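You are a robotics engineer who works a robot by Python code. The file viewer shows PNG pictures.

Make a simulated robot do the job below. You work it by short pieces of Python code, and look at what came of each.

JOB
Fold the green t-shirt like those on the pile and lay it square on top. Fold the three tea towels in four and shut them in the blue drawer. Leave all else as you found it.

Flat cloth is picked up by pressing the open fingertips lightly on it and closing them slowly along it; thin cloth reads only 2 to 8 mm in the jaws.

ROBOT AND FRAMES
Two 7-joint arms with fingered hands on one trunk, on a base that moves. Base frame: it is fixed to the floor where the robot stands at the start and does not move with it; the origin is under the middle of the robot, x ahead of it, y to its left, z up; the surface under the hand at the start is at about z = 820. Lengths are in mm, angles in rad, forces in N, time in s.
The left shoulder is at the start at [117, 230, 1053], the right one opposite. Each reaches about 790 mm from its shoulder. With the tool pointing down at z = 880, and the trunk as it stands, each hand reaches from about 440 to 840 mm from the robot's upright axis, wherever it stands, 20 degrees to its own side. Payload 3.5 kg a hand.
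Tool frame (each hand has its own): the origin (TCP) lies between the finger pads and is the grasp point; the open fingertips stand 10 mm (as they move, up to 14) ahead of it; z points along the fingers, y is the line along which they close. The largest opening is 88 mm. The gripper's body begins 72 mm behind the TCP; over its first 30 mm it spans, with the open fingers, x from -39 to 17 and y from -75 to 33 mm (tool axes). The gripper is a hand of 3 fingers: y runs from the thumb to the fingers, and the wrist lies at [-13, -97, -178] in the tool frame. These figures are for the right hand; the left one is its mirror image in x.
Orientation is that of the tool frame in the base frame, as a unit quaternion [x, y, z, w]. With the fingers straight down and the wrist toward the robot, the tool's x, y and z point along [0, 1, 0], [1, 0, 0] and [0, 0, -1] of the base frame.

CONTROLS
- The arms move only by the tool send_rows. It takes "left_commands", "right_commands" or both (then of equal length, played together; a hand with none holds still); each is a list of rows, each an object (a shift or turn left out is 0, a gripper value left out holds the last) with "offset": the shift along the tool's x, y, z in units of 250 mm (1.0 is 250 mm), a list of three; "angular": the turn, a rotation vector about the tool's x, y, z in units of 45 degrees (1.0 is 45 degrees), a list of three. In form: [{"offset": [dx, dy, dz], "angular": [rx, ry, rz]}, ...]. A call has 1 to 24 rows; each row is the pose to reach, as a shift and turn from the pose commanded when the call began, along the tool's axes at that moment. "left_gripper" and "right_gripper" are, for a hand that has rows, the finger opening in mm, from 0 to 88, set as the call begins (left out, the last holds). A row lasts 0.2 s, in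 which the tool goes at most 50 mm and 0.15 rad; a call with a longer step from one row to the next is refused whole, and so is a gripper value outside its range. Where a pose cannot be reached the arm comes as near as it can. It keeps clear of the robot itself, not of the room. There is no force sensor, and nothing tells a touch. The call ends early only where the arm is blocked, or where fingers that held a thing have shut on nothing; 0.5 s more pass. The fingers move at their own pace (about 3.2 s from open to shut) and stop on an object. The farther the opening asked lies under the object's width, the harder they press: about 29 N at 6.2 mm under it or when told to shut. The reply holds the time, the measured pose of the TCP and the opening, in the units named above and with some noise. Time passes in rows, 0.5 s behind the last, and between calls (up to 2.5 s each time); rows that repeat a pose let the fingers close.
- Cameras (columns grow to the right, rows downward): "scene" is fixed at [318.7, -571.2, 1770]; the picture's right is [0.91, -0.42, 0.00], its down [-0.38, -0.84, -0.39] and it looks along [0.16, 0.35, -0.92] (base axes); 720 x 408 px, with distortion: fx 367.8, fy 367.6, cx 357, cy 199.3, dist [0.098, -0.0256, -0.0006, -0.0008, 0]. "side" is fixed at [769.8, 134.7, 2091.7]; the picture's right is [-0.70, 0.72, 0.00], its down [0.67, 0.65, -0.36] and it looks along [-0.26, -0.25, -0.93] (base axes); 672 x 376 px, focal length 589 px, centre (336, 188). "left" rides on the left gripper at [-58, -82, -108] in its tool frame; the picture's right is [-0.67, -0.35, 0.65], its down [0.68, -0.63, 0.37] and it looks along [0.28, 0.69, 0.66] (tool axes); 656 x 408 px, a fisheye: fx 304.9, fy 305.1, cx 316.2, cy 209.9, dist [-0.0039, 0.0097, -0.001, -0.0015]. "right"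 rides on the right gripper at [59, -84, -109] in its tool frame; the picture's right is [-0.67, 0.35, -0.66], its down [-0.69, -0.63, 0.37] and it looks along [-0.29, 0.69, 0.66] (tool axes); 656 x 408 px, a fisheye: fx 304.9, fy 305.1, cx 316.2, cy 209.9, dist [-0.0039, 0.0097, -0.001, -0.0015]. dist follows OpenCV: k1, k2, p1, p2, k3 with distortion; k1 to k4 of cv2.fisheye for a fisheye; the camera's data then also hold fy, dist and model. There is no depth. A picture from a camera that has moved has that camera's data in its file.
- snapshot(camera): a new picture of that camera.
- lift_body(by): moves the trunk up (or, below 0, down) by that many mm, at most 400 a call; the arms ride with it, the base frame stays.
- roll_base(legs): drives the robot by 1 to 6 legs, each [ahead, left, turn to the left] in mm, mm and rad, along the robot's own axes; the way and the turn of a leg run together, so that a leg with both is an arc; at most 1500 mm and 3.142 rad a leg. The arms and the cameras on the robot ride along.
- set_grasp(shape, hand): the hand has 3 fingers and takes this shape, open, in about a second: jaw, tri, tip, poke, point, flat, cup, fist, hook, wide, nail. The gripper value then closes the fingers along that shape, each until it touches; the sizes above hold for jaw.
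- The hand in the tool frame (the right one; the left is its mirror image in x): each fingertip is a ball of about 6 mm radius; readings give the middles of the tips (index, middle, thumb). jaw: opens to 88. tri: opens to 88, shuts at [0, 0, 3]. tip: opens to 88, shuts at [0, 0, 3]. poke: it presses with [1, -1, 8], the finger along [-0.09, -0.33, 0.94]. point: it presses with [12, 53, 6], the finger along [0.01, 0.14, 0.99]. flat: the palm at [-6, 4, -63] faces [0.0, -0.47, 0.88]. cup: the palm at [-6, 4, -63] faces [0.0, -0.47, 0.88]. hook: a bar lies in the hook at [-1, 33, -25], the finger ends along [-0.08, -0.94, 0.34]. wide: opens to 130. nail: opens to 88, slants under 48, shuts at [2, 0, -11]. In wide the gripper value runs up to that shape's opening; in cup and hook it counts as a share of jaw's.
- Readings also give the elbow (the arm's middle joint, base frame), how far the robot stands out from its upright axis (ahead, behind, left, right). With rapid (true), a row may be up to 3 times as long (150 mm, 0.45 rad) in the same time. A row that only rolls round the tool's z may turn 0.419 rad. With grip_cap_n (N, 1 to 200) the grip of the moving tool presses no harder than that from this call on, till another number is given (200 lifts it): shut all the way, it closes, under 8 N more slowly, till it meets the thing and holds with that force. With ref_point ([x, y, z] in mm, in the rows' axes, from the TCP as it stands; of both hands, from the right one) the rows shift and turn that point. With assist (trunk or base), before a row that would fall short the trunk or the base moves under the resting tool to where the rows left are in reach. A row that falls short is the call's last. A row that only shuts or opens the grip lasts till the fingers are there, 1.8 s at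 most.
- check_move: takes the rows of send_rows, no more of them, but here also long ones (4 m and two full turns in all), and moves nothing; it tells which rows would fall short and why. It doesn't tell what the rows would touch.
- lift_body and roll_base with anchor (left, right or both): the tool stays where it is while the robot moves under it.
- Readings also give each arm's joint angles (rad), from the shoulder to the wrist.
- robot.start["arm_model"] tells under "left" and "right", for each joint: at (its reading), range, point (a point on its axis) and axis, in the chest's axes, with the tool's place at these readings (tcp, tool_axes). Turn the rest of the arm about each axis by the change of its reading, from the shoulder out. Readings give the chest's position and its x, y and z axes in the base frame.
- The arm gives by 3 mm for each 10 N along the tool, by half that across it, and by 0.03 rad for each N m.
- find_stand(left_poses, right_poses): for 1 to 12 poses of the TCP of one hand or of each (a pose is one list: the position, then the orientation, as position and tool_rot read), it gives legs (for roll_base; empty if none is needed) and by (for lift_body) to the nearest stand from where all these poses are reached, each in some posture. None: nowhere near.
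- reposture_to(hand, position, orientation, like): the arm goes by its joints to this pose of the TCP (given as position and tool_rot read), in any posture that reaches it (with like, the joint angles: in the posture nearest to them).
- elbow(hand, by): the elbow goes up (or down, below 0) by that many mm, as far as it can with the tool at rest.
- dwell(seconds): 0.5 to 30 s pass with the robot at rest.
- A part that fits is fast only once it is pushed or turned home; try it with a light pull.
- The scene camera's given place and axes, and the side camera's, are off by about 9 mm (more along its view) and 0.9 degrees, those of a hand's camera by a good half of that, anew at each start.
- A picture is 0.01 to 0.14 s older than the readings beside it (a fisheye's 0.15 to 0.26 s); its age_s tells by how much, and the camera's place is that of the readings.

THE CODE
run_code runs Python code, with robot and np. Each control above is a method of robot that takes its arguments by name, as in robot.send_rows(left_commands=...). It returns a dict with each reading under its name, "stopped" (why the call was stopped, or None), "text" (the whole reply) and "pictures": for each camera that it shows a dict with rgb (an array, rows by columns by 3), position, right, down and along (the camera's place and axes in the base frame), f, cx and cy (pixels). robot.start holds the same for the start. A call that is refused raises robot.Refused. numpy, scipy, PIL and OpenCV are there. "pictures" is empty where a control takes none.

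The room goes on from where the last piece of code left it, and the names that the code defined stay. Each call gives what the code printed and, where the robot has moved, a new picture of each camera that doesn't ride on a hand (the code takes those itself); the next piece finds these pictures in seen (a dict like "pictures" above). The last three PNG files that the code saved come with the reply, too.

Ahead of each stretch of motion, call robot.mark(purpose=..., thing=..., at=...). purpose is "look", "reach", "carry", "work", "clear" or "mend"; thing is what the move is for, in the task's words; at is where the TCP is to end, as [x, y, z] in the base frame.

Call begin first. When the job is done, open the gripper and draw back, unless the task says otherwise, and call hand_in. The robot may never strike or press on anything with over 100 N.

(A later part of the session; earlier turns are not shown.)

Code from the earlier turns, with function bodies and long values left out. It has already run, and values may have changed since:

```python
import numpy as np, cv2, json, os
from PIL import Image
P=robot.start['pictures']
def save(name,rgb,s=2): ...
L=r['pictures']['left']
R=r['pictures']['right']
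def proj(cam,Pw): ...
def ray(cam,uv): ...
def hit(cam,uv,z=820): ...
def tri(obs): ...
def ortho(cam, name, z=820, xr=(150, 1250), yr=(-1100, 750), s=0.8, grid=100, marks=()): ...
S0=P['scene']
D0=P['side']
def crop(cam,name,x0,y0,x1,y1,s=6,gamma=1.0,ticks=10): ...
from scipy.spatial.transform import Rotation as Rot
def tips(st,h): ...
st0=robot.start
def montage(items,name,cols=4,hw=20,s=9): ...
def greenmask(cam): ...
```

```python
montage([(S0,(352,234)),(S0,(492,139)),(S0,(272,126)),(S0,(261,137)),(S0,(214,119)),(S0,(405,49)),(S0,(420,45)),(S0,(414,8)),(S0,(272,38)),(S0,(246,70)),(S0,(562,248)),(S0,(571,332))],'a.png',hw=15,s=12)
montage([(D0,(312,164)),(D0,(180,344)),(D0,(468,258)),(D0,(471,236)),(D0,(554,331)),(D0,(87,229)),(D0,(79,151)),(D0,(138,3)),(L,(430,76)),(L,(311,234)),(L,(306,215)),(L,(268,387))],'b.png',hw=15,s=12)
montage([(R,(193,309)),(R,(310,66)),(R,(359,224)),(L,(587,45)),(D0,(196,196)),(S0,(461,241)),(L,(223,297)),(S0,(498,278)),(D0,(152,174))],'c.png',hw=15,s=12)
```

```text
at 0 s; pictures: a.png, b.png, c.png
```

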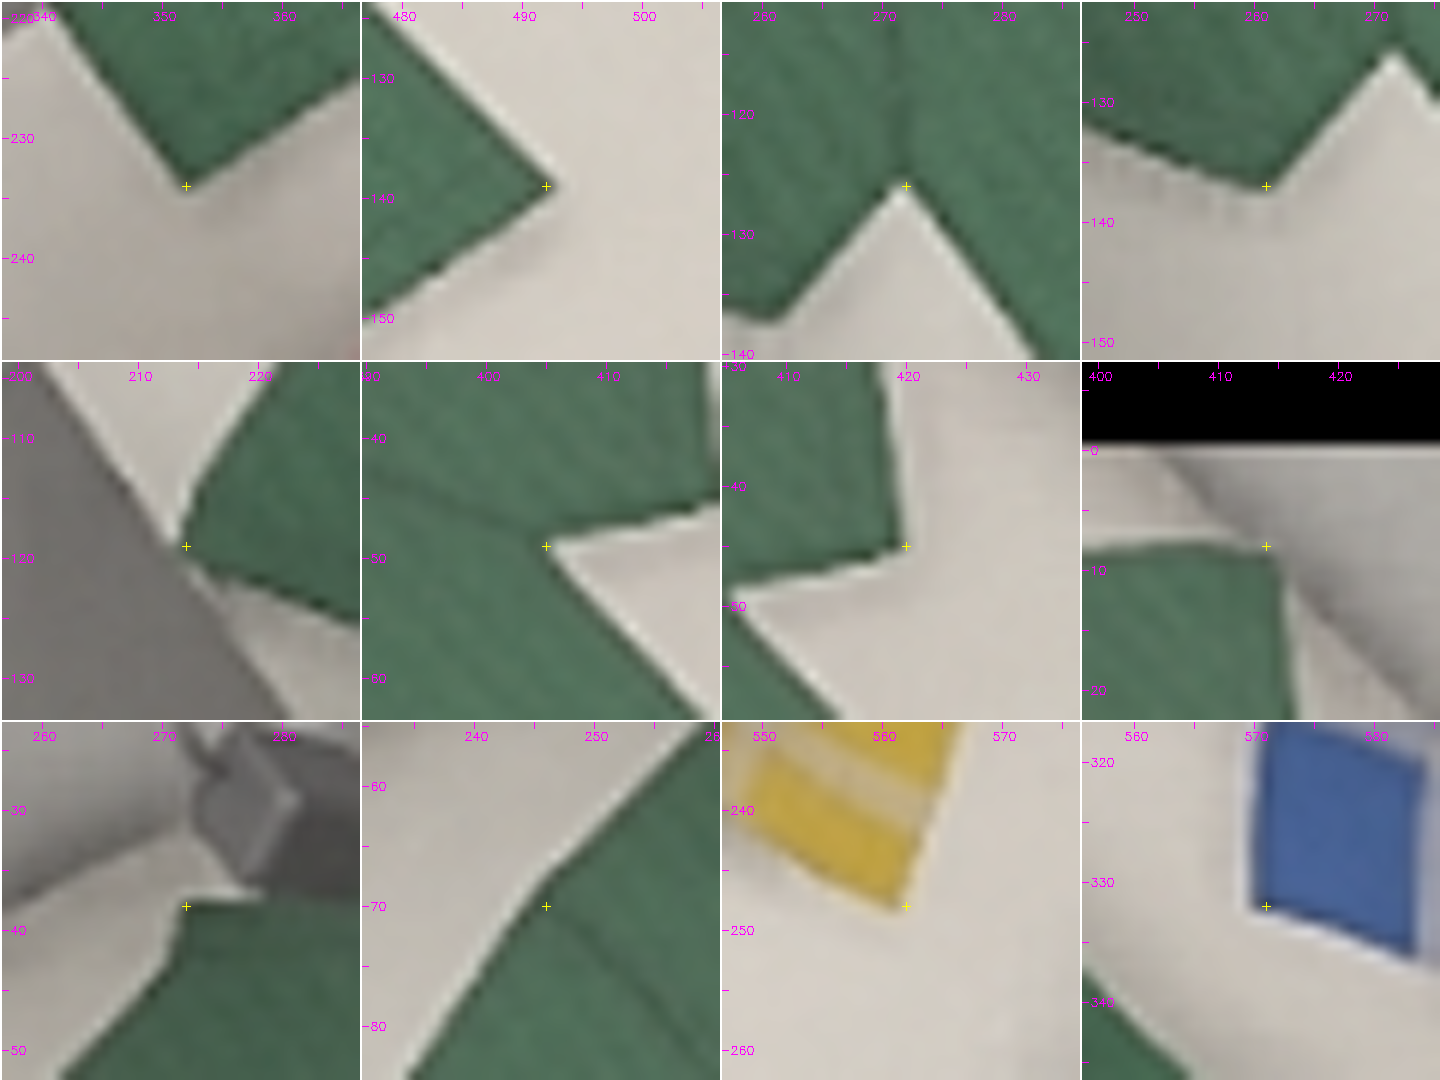

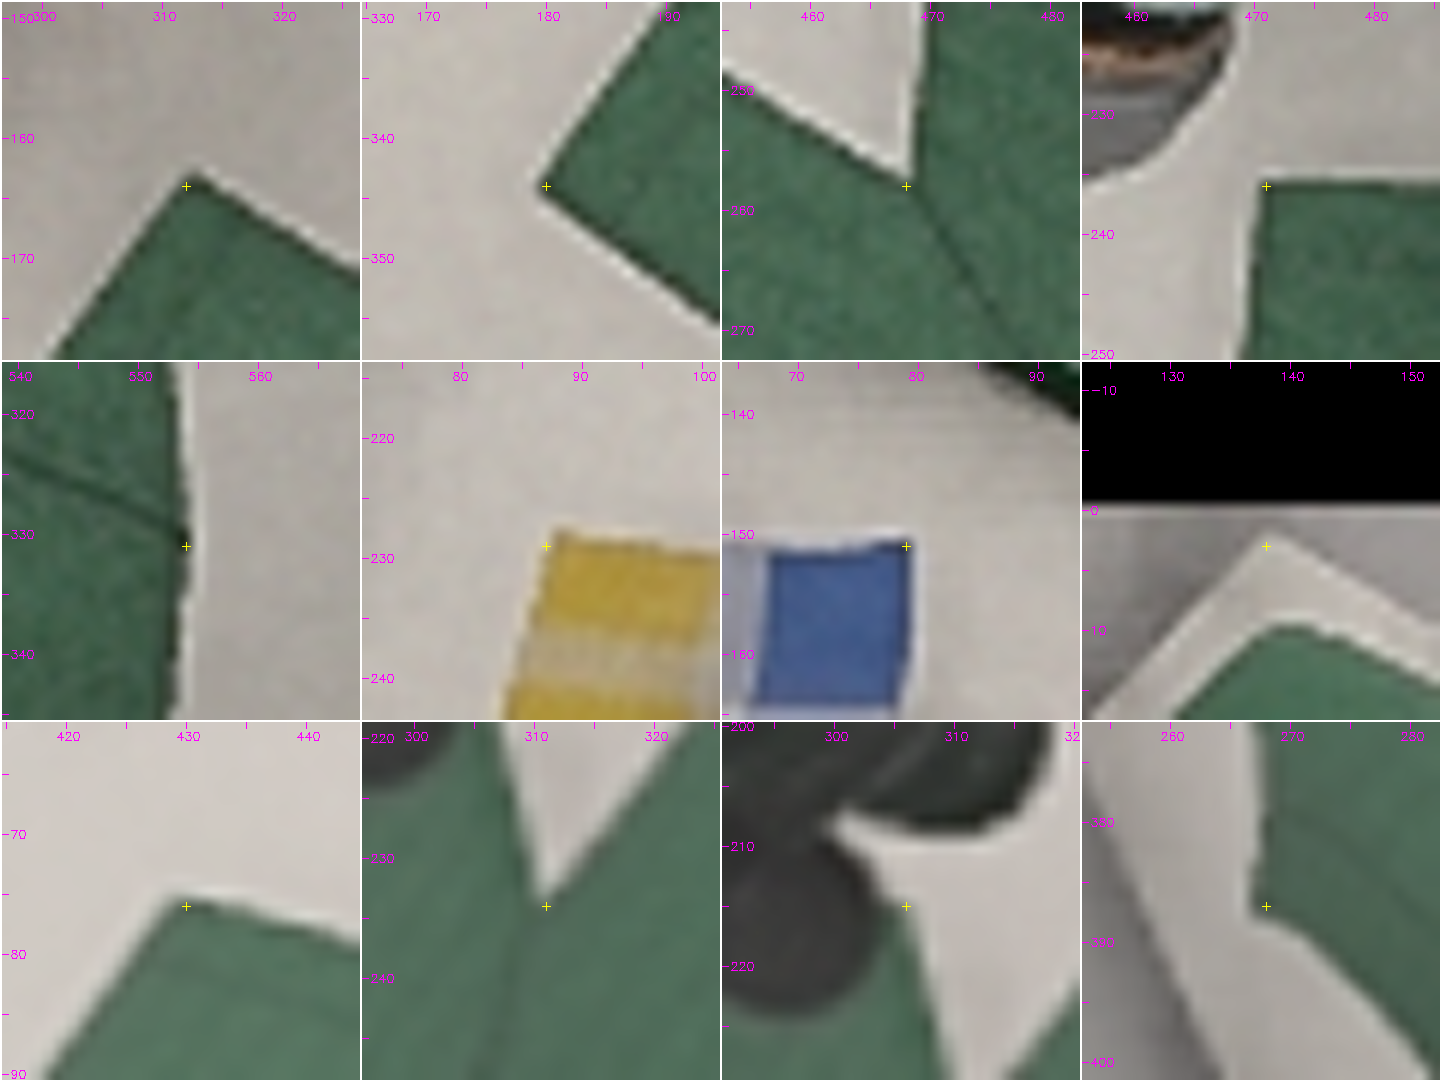

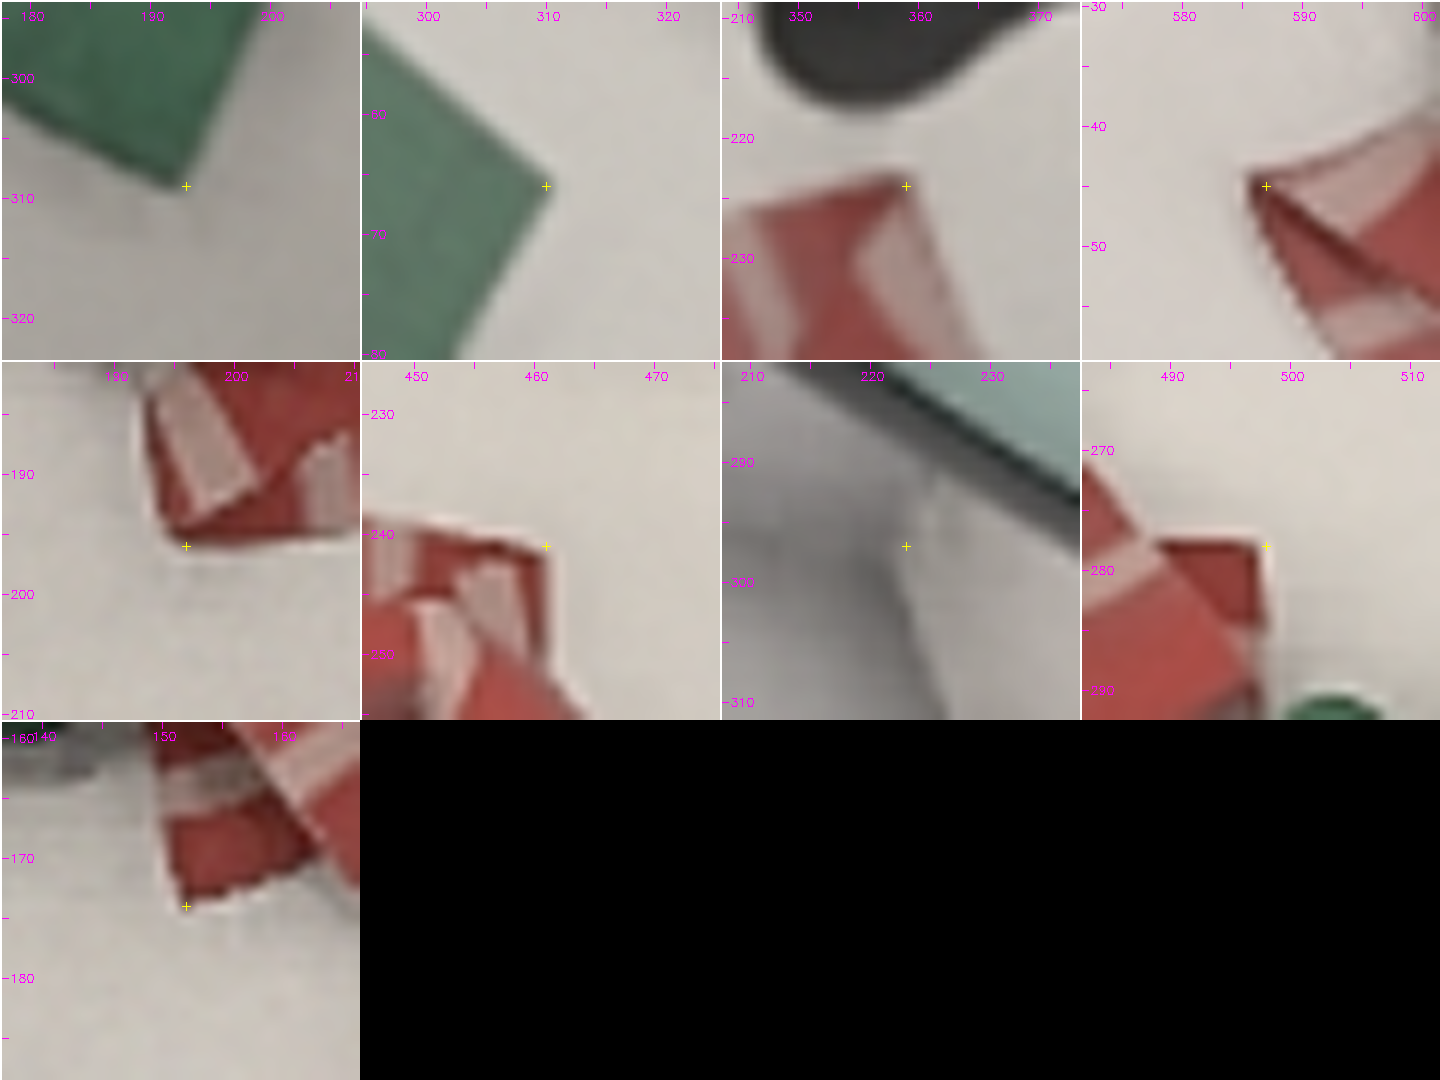

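```python
from scipy.optimize import least_squares
def corr(cam,p):
    # p: rotvec (camera axes), shift (camera axes)
    A=np.stack([cam['right'],cam['down'],cam['along']],1).astype(float)
    u,_,vt=np.linalg.svd(A);A=u@vt
    A2=A@Rot.from_rotvec(p[:3]).as_matrix()
    c=dict(cam);c['position']=np.asarray(cam['position'])+A@p[3:6]
    c['right'],c['down'],c['along']=A2[:,0],A2[:,1],A2[:,2]
    return c
tl=tips(st0,'left');tr=tips(st0,'right')
known=[('scene',S0,tl[2],(302.8,51.8),1),('scene',S0,tl[0],(345.7,38.8),1),('scene',S0,tr[1],(376.7,206),1),
('side',D0,tl[0],(385.5,275.3),1),('side',D0,tl[1],(391,282.5),1),('side',D0,tr[0],(289.3,149.5),1),('side',D0,tr[1],(284,145.8),1),('side',D0,tr[2],(322.3,117.3),1),
('left',L,tl[0],(309.5,200.3),1.5),('left',L,tl[1],(295,216),1.5),('left',L,tl[2],(376,352),4),
('right',R,tr[0],(340.5,192.3),1.5),('right',R,tr[1],(355.5,208.7),1.5),('right',R,tr[2],(273,356),4)]
# name: (flat?, obs)
feat={'hemN':(1,[('scene',S0,(352,234.5)),('side',D0,(312.4,162.6)),('right',R,(192.4,309.8))]),
'hemF':(1,[('scene',S0,(493.2,139)),('side',D0,(179,344.2)),('right',R,(311,66)),('left',L,(429,75))]),
'pitN':(1,[('scene',S0,(271.7,125.4)),('side',D0,(468.3,258.2))]),
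'slN':(1,[('scene',S0,(261.3,137.6)),('side',D0,(470.4,235.4))]),
'pitF':(1,[('scene',S0,(404.4,48.7)),('left',L,(310.7,234.5))]),
'shN':(1,[('scene',S0,(245.3,68.3)),('side',D0,(554.4,330.5))]),
'yc':(0,[('scene',S0,(561.5,248.6)),('side',D0,(87.6,227.8))]),
'bc':(0,[('scene',S0,(569.7,332.2)),('side',D0,(79.6,150.4))]),
'rc':(0,[('scene',S0,(497.4,277.4)),('side',D0,(151.5,174.2))]),
'rc2':(0,[('scene',S0,(461.3,241.5)),('side',D0,(194.3,196)),('right',R,(359.7,222.6)),('left',L,(586.3,43.8))]),
}
CN=['scene','side','left','right']
def bundle(zprior=(822,4)):
    names=list(feat)
    x0=np.concatenate([np.zeros(24),[822]]+[hit(feat[n][1][0][1],feat[n][1][0][2],822) for n in names])
    def res(x):
        C={n:x[6*i:6*i+6] for i,n in enumerate(CN)};r=[]
        for n in CN:
            k=1 if n in('scene','side') else .55
            r+=list(C[n][:3]/(0.011*k))+list(C[n][3:]/(np.array([6,6,10])*k))
        r.append((x[24]-zprior[0])/zprior[1])
        for n,c,p,uv,s in known: r+=list((proj(corr(c,C[n]),p)-uv)/s)
        for i,n in enumerate(names):
            p=x[25+3*i:28+3*i]
            if feat[n][0]: r.append((p[2]-x[24])/1.0)
            for cn,c,uv in feat[n][1]: r+=list((proj(corr(c,C[cn]),p)-uv)/0.6)
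        return np.array(r)
    s=least_squares(res,x0,x_scale='jac')
    x=s.x;cov=np.linalg.inv(s.jac.T@s.jac)
    print('cost',s.cost,len(s.fun)-len(x),'z',x[24],np.sqrt(cov[24,24]))
    for i,n in enumerate(names): print(n,x[25+3*i:28+3*i].round(1),np.sqrt(np.diag(cov)[25+3*i:28+3*i]).round(1))
    C={n:x[6*i:6*i+6] for i,n in enumerate(CN)}
    for n in CN: print(n,np.degrees(C[n][:3]).round(2),C[n][3:].round(1))
    return C
CAL=bundle((822,30))
CAL=bundle((822,4))
Sc=corr(S0,CAL['scene']);Dc=corr(D0,CAL['side']);Lc=corr(L,CAL['left']);Rc=corr(R,CAL['right'])
a=ortho(Sc,None,822,grid=0);b=ortho(Dc,None,822,grid=0)
Image.fromarray(((a.astype(int)+b)//2).astype(np.uint8)).save('a.png')
ortho(Lc,'b.png',822);ortho(Sc,'c.png',822)
```

```text
cost 12.792832890548251 54 z 824.9262392883087 2.474143031091355
hemN [ 416.8 -290.8  825. ] [1.2 1.1 2.6]
hemF [ 901.4 -194.2  824.6] [2.4 1.5 2.5]
pitN [336.  116.1 824.7] [1.8 1.9 2.6]
slN [293.7  86.6 825.1] [1.8 1.9 2.6]
pitF [820.8 209.  825.1] [2.9 2.5 2.7]
shN [329.4 345.5 825.1] [2.2 2.7 2.6]
yc [ 882.7 -537.4  822.7] [2.6 2.6 4.1]
bc [ 780.3 -705.9  821.8] [2.6 3.2 4.6]
rc [ 699.6 -536.6  823.4] [2.  2.3 4.2]
rc2 [ 665.3 -422.1  828.6] [1.7 1.7 2.4]
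scene [-0.2  -0.87 -0.29] [-0.6 -4.3 21.4]
side [-0.34 -0.33 -0.24] [ 6.2 -2.1  4.5]
left [-0.06 -0.27 -0.23] [-4.1 -1.3 -4.5]
right [-0.28 -0.11  0.4 ] [-4.3  2.2  2.6]
cost 12.983415720526155 54 z 824.120932224698 2.114015584437671
hemN [ 416.8 -290.9  824.2] [1.2 1.1 2.2]
hemF [ 901.9 -194.3  823.9] [2.3 1.5 2.2]
pitN [335.9 116.3 823.9] [1.8 1.9 2.3]
slN [293.5  86.8 824.3] [1.8 1.8 2.3]
pitF [821.3 209.4 824.3] [2.8 2.4 2.3]
shN [329.3 346.  824.3] [2.2 2.6 2.3]
yc [ 883.1 -537.8  822.2] [2.6 2.5 4.1]
bc [ 780.6 -706.5  821.3] [2.6 3.1 4.6]
rc [ 699.9 -537.   822.8] [2.  2.2 4.1]
rc2 [ 665.5 -422.4  828.1] [1.7 1.6 2.2]
scene [-0.22 -0.86 -0.29] [-0.6 -4.3 21. ]
side [-0.37 -0.34 -0.23] [ 6.3 -2.7  3.9]
left [-0.08 -0.26 -0.22] [-4.1 -1.4 -4.5]
right [-0.32 -0.14  0.39] [-4.3  2.   2.5]
at 0 s; pictures: a.png, b.png, c.png
```

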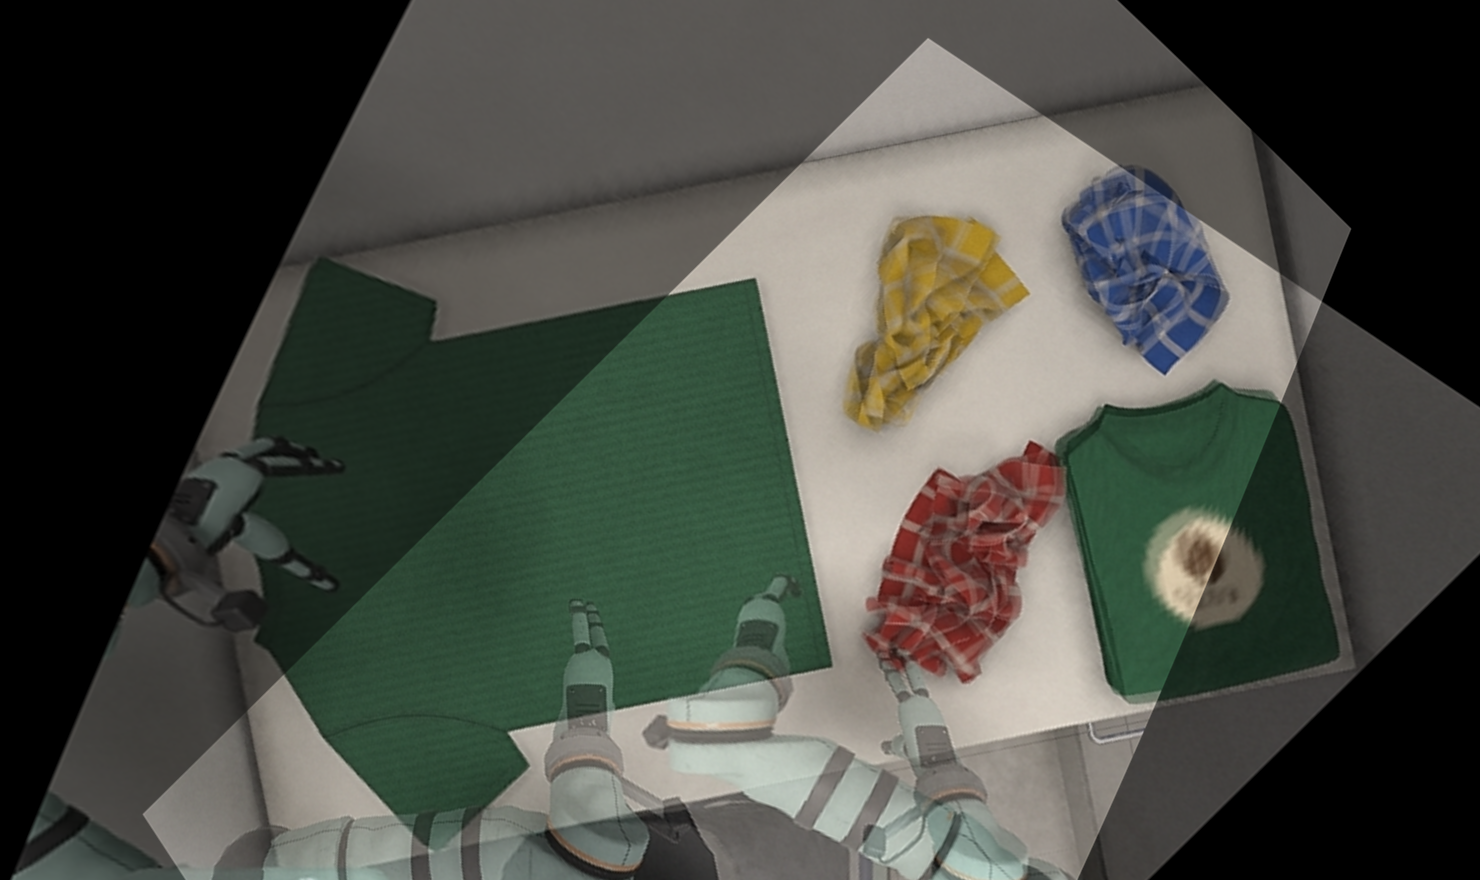

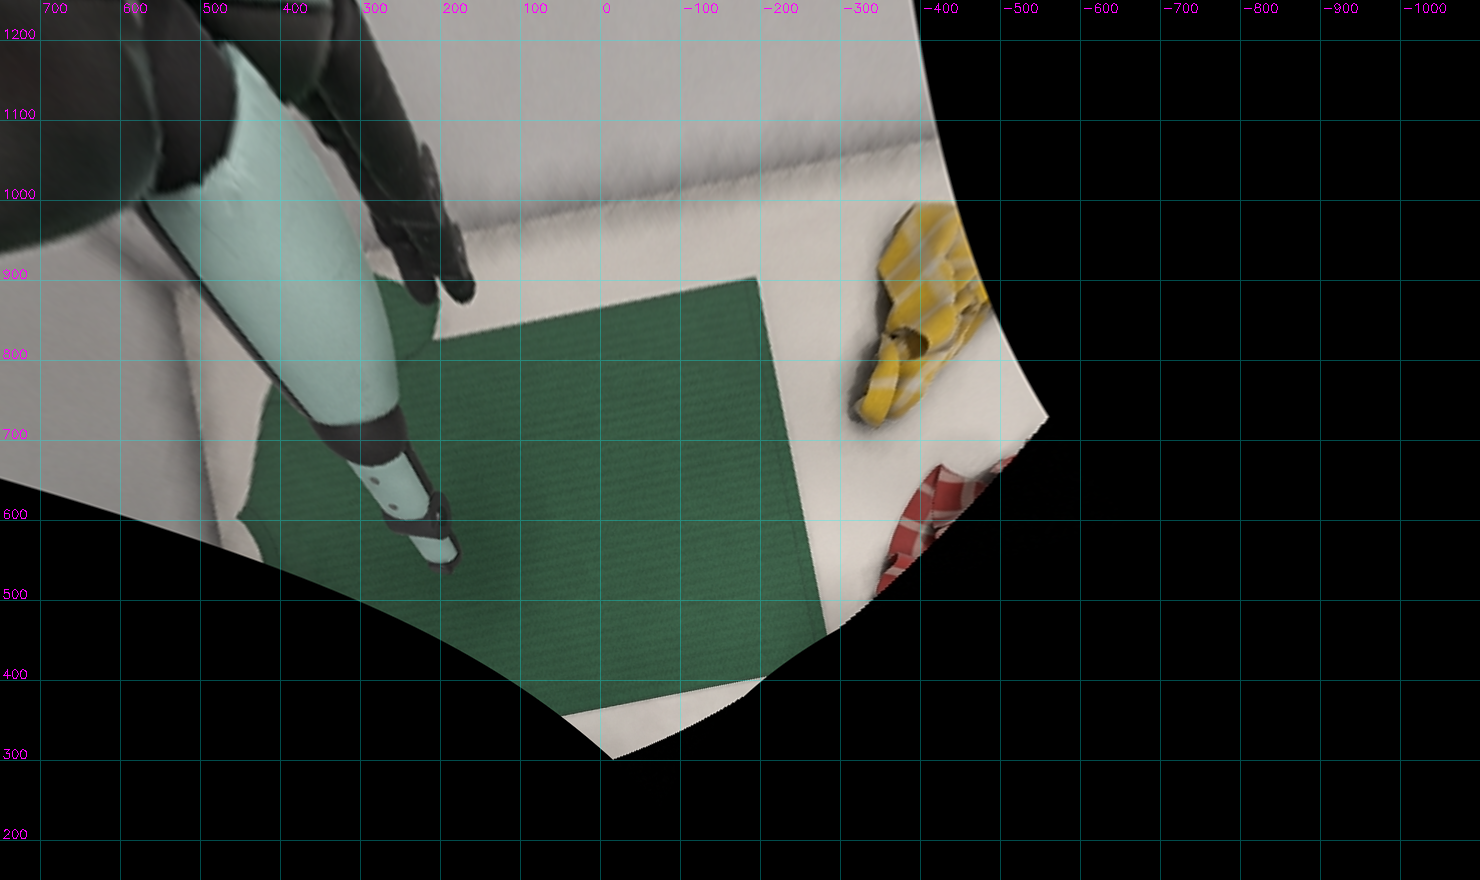

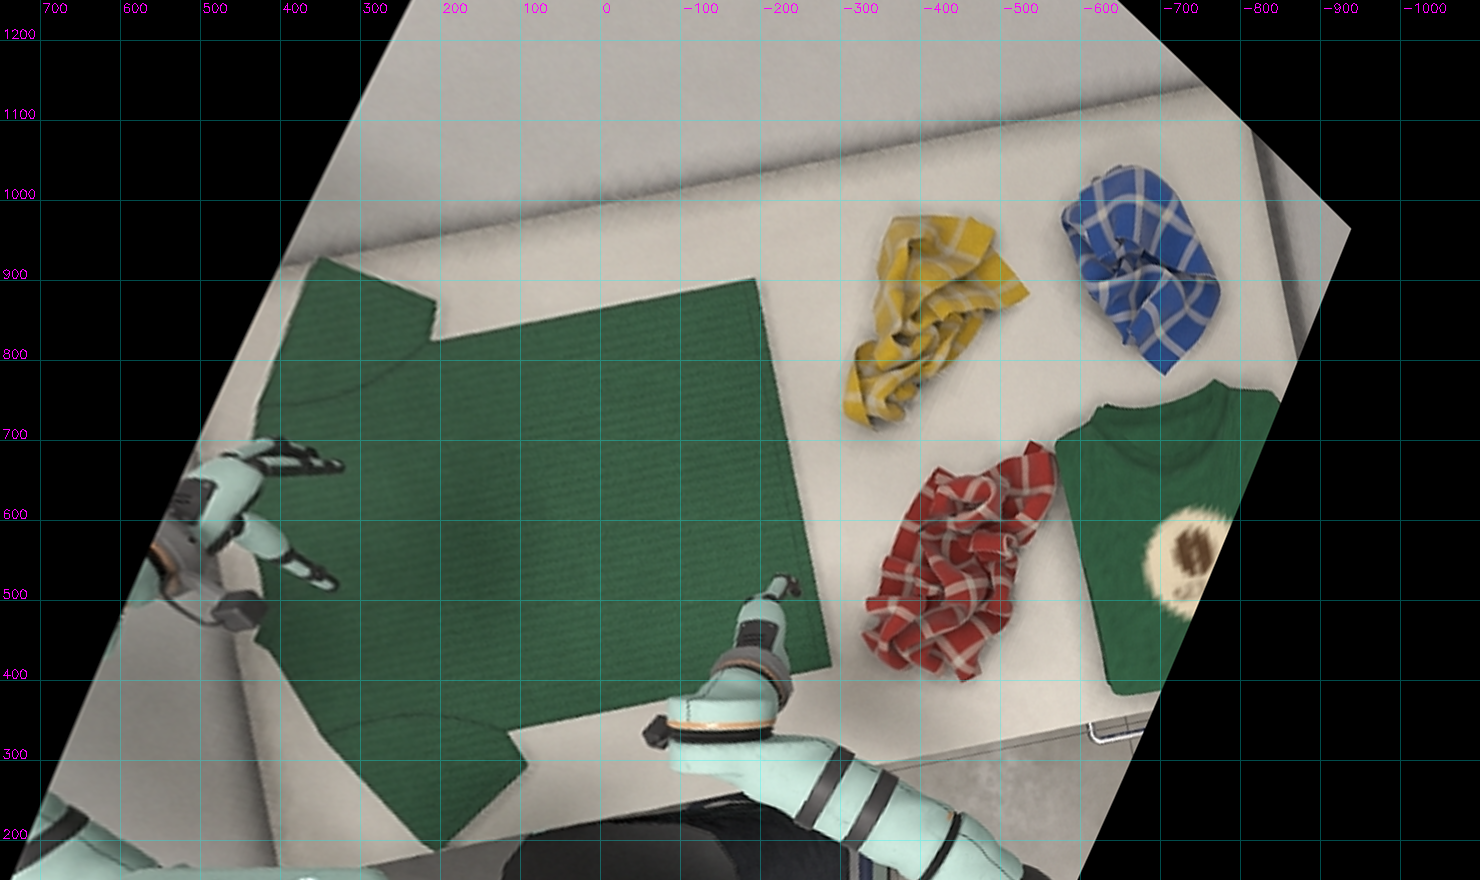

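```python
TH=np.radians(11.28)
RT=Rot.from_euler('z',TH).as_matrix()
def W(p): return np.asarray(p,float)@RT.T   # table->base
def T(p): return np.asarray(p,float)@RT     # base->table
def tcam(cam,name):
    c=corr(cam,CAL[name]) 
    for k in('position','right','down','along'): c[k]=T(c[k])
    return c
St=tcam(S0,'scene');Dt=tcam(D0,'side');Lt=tcam(L,'left');Rt=tcam(R,'right')
ortho(St,'a.png',822,xr=(100,1050),yr=(-1100,500),s=1)
ortho(Dt,'b.png',822,xr=(100,1050),yr=(-1100,500),s=1)
for n,uv in dict(hemN=(352,234.5),hemF=(493.2,139),pitN=(271.7,125.4),slN=(261.3,137.6),slNtop=(213,120),pitF=(404.4,48.7),slF=(420,45.3),slFtop=(415,8),colN=(271.7,37.3),shN=(245.3,68.3)).items():
    print(n,hit(St,uv,824).round(1))
print('colF',hit(Lt,(266.7,387.7),824).round(1))
montage([(S0,(500,291)),(S0,(524,304)),(S0,(535,306)),(S0,(587,361)),(S0,(603,398)),(S0,(402,380)),(S0,(496,390)),(D0,(145,156)),(D0,(113,158)),(D0,(65,128)),(D0,(55,102)),(D0,(222,57))],'c.png',hw=15,s=12)
```

```text
hemN [ 351.6 -366.6  824. ]
hemF [ 846.4 -367.   824. ]
pitN [351.4  47.4 824. ]
slN [305.5  28.7 824. ]
slNtop [220.4 161.8 824. ]
pitF [847.   46.9 824. ]
slF [895.6  28.  824. ]
slFtop [980.6 162.2 824. ]
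colN [524.  336.1 824. ]
shN [391.8 275.3 824. ]
colF [678.8 326.2 824. ]
at 0 s; pictures: a.png, b.png, c.png
```

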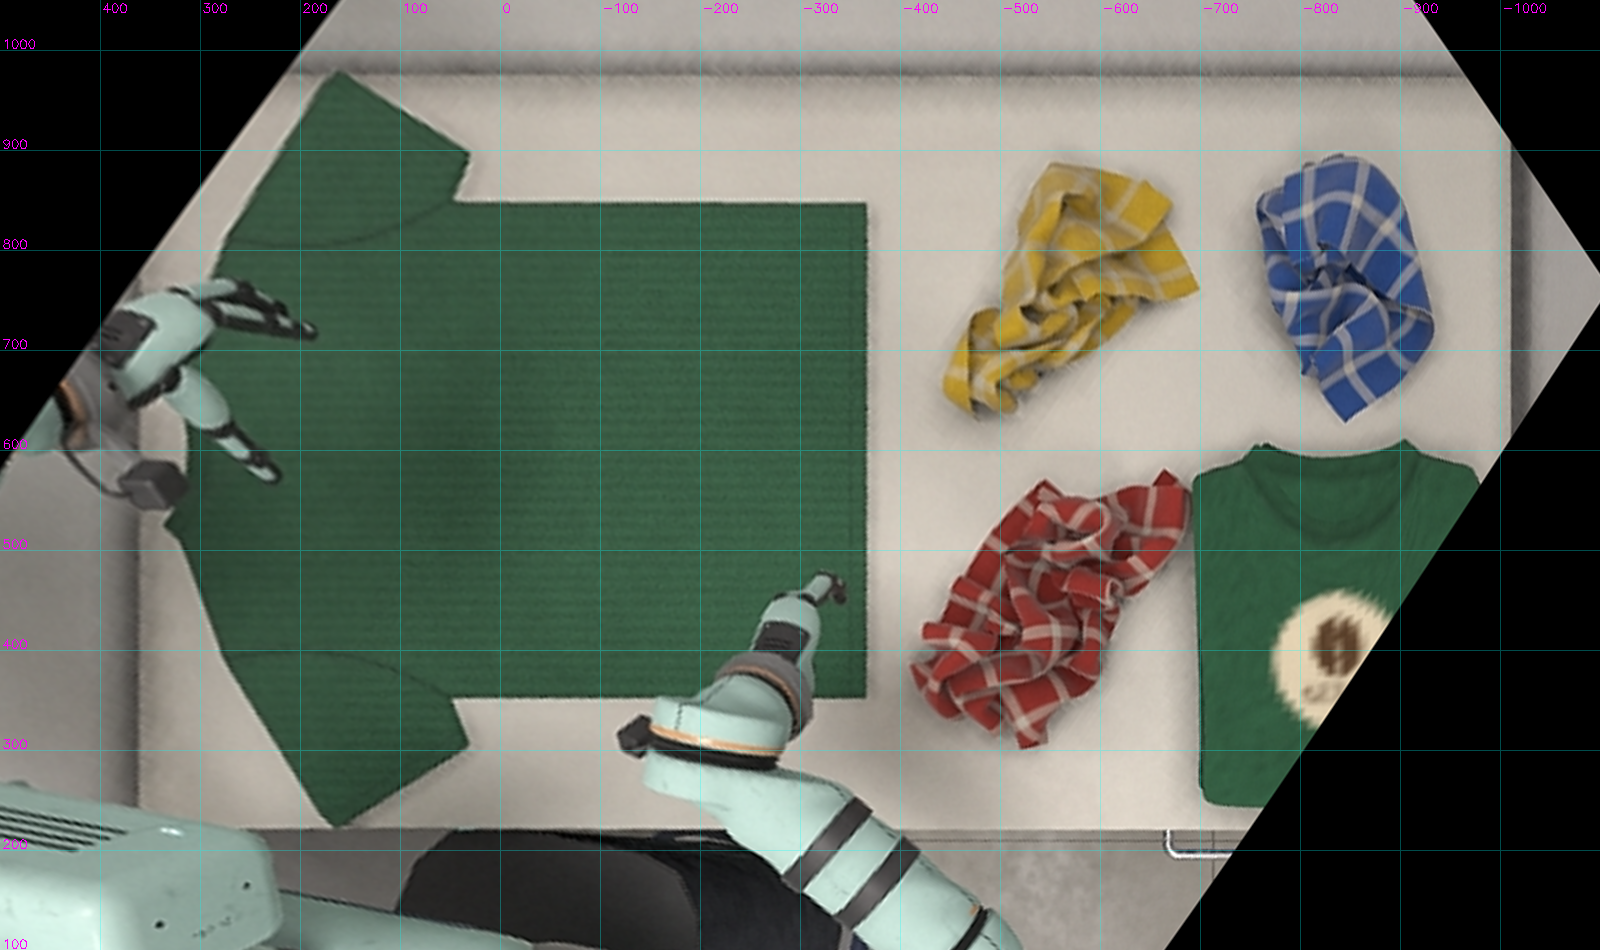

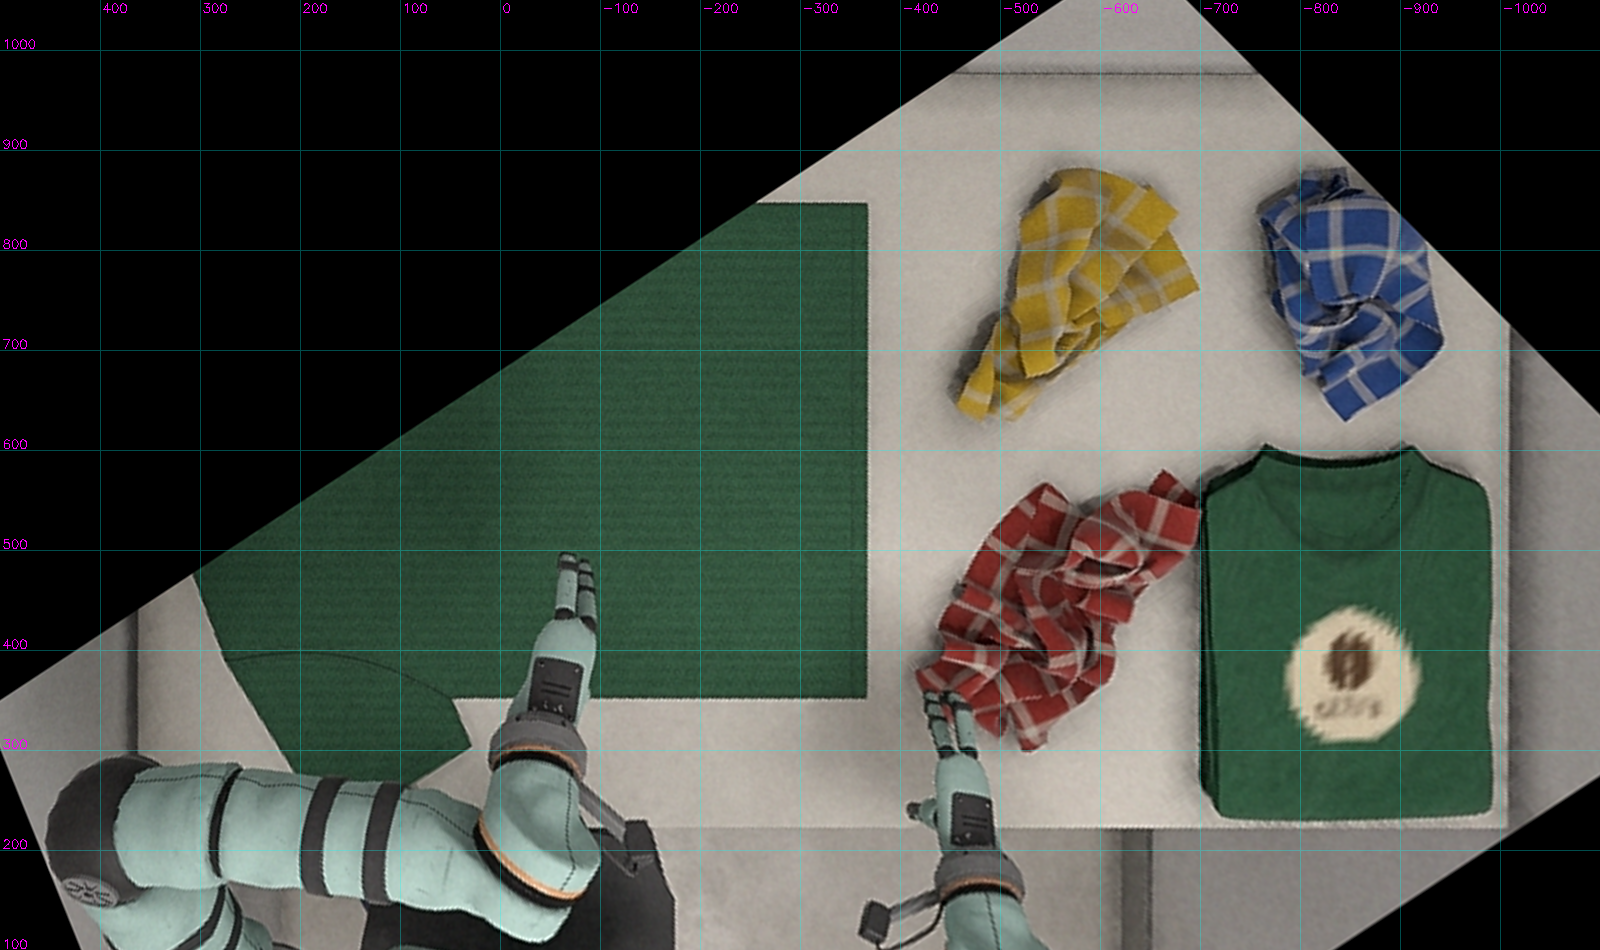

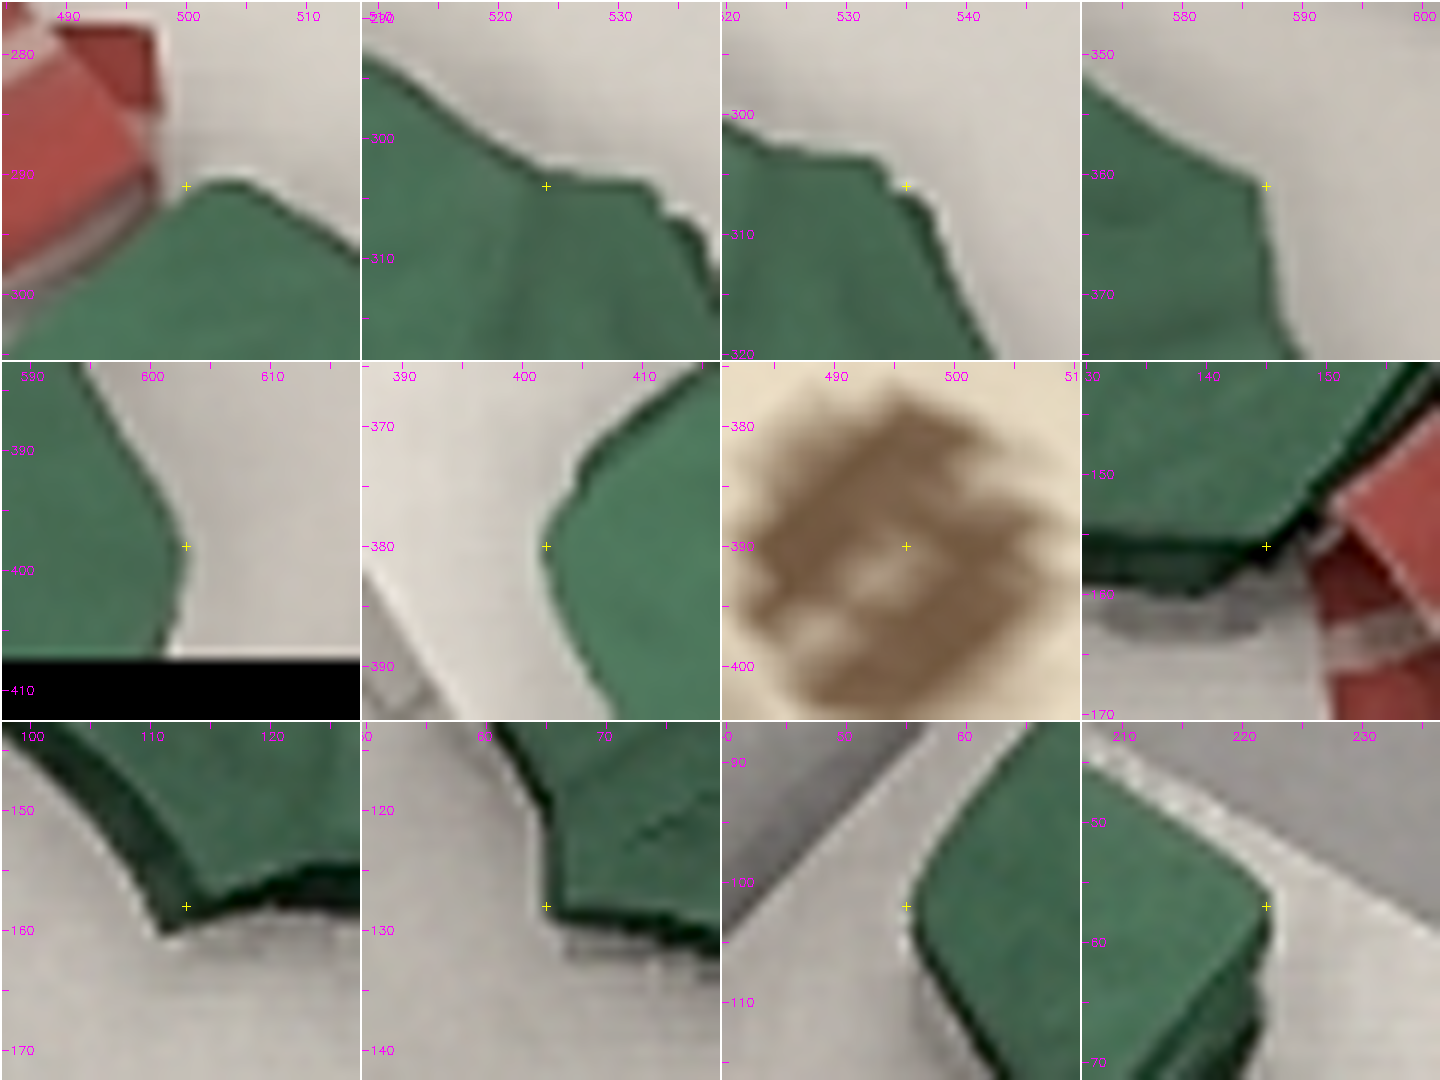

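```python
for n,a,b in [('collarL',(532.7,303.7),(114.6,157.2)),('collarR',(586.5,360.7),(65.7,128.2)),('bean',(494,392.3),(142.8,75.3)),('shL',(504,290.3),(145,155.5)),('shR',(603,398),(55.5,103)),('nearL',(401.6,380),(222.3,56.5))]:
    p,e=tri([(St,a),(Dt,b)]);print(n,p.round(1),np.round(e,1))
print('nearR',hit(Dt,(140,9),848))
# floor-level view
ortho(Dt,'a.png',0,xr=(-1000,600),yr=(-1400,800),s=0.6)
ortho(St,'b.png',0,xr=(-1000,600),yr=(-1400,800),s=0.6)
ortho(Dt,'c.png',848,xr=(180,650),yr=(-1050,-600),s=2.2,grid=50)
print(T(St['position']*0),St['position'],Dt['position'])
print('left elbow',T(st0['left_elbow']),'right',T(st0['right_elbow']))
```

```text
collarL [ 597.8 -752.6  840.9] [0.4 0.4]
collarR [ 604.1 -900.2  839.2] [0.6 0.6]
bean [ 395.4 -832.1  851.4] [1.5 1.5]
shL [ 559.1 -691.1  854.1] [1.7 1.7]
shR [ 569.9 -959.1  851.8] [0.8 0.8]
nearL [ 248.1 -703.3  852.9] [0.1 0.1]
nearR [ 248.24876936 -968.70393576  848.        ]
[0. 0. 0.] [ 207.3652604  -612.33744006 1752.3393494 ] [ 774.54924719  -15.30491538 2089.04152124]
left elbow [ 397.39200858  259.27705551 1232.        ] right [  55.59182156 -549.48844335 1095.        ]
at 0 s; pictures: a.png, b.png, c.png
```

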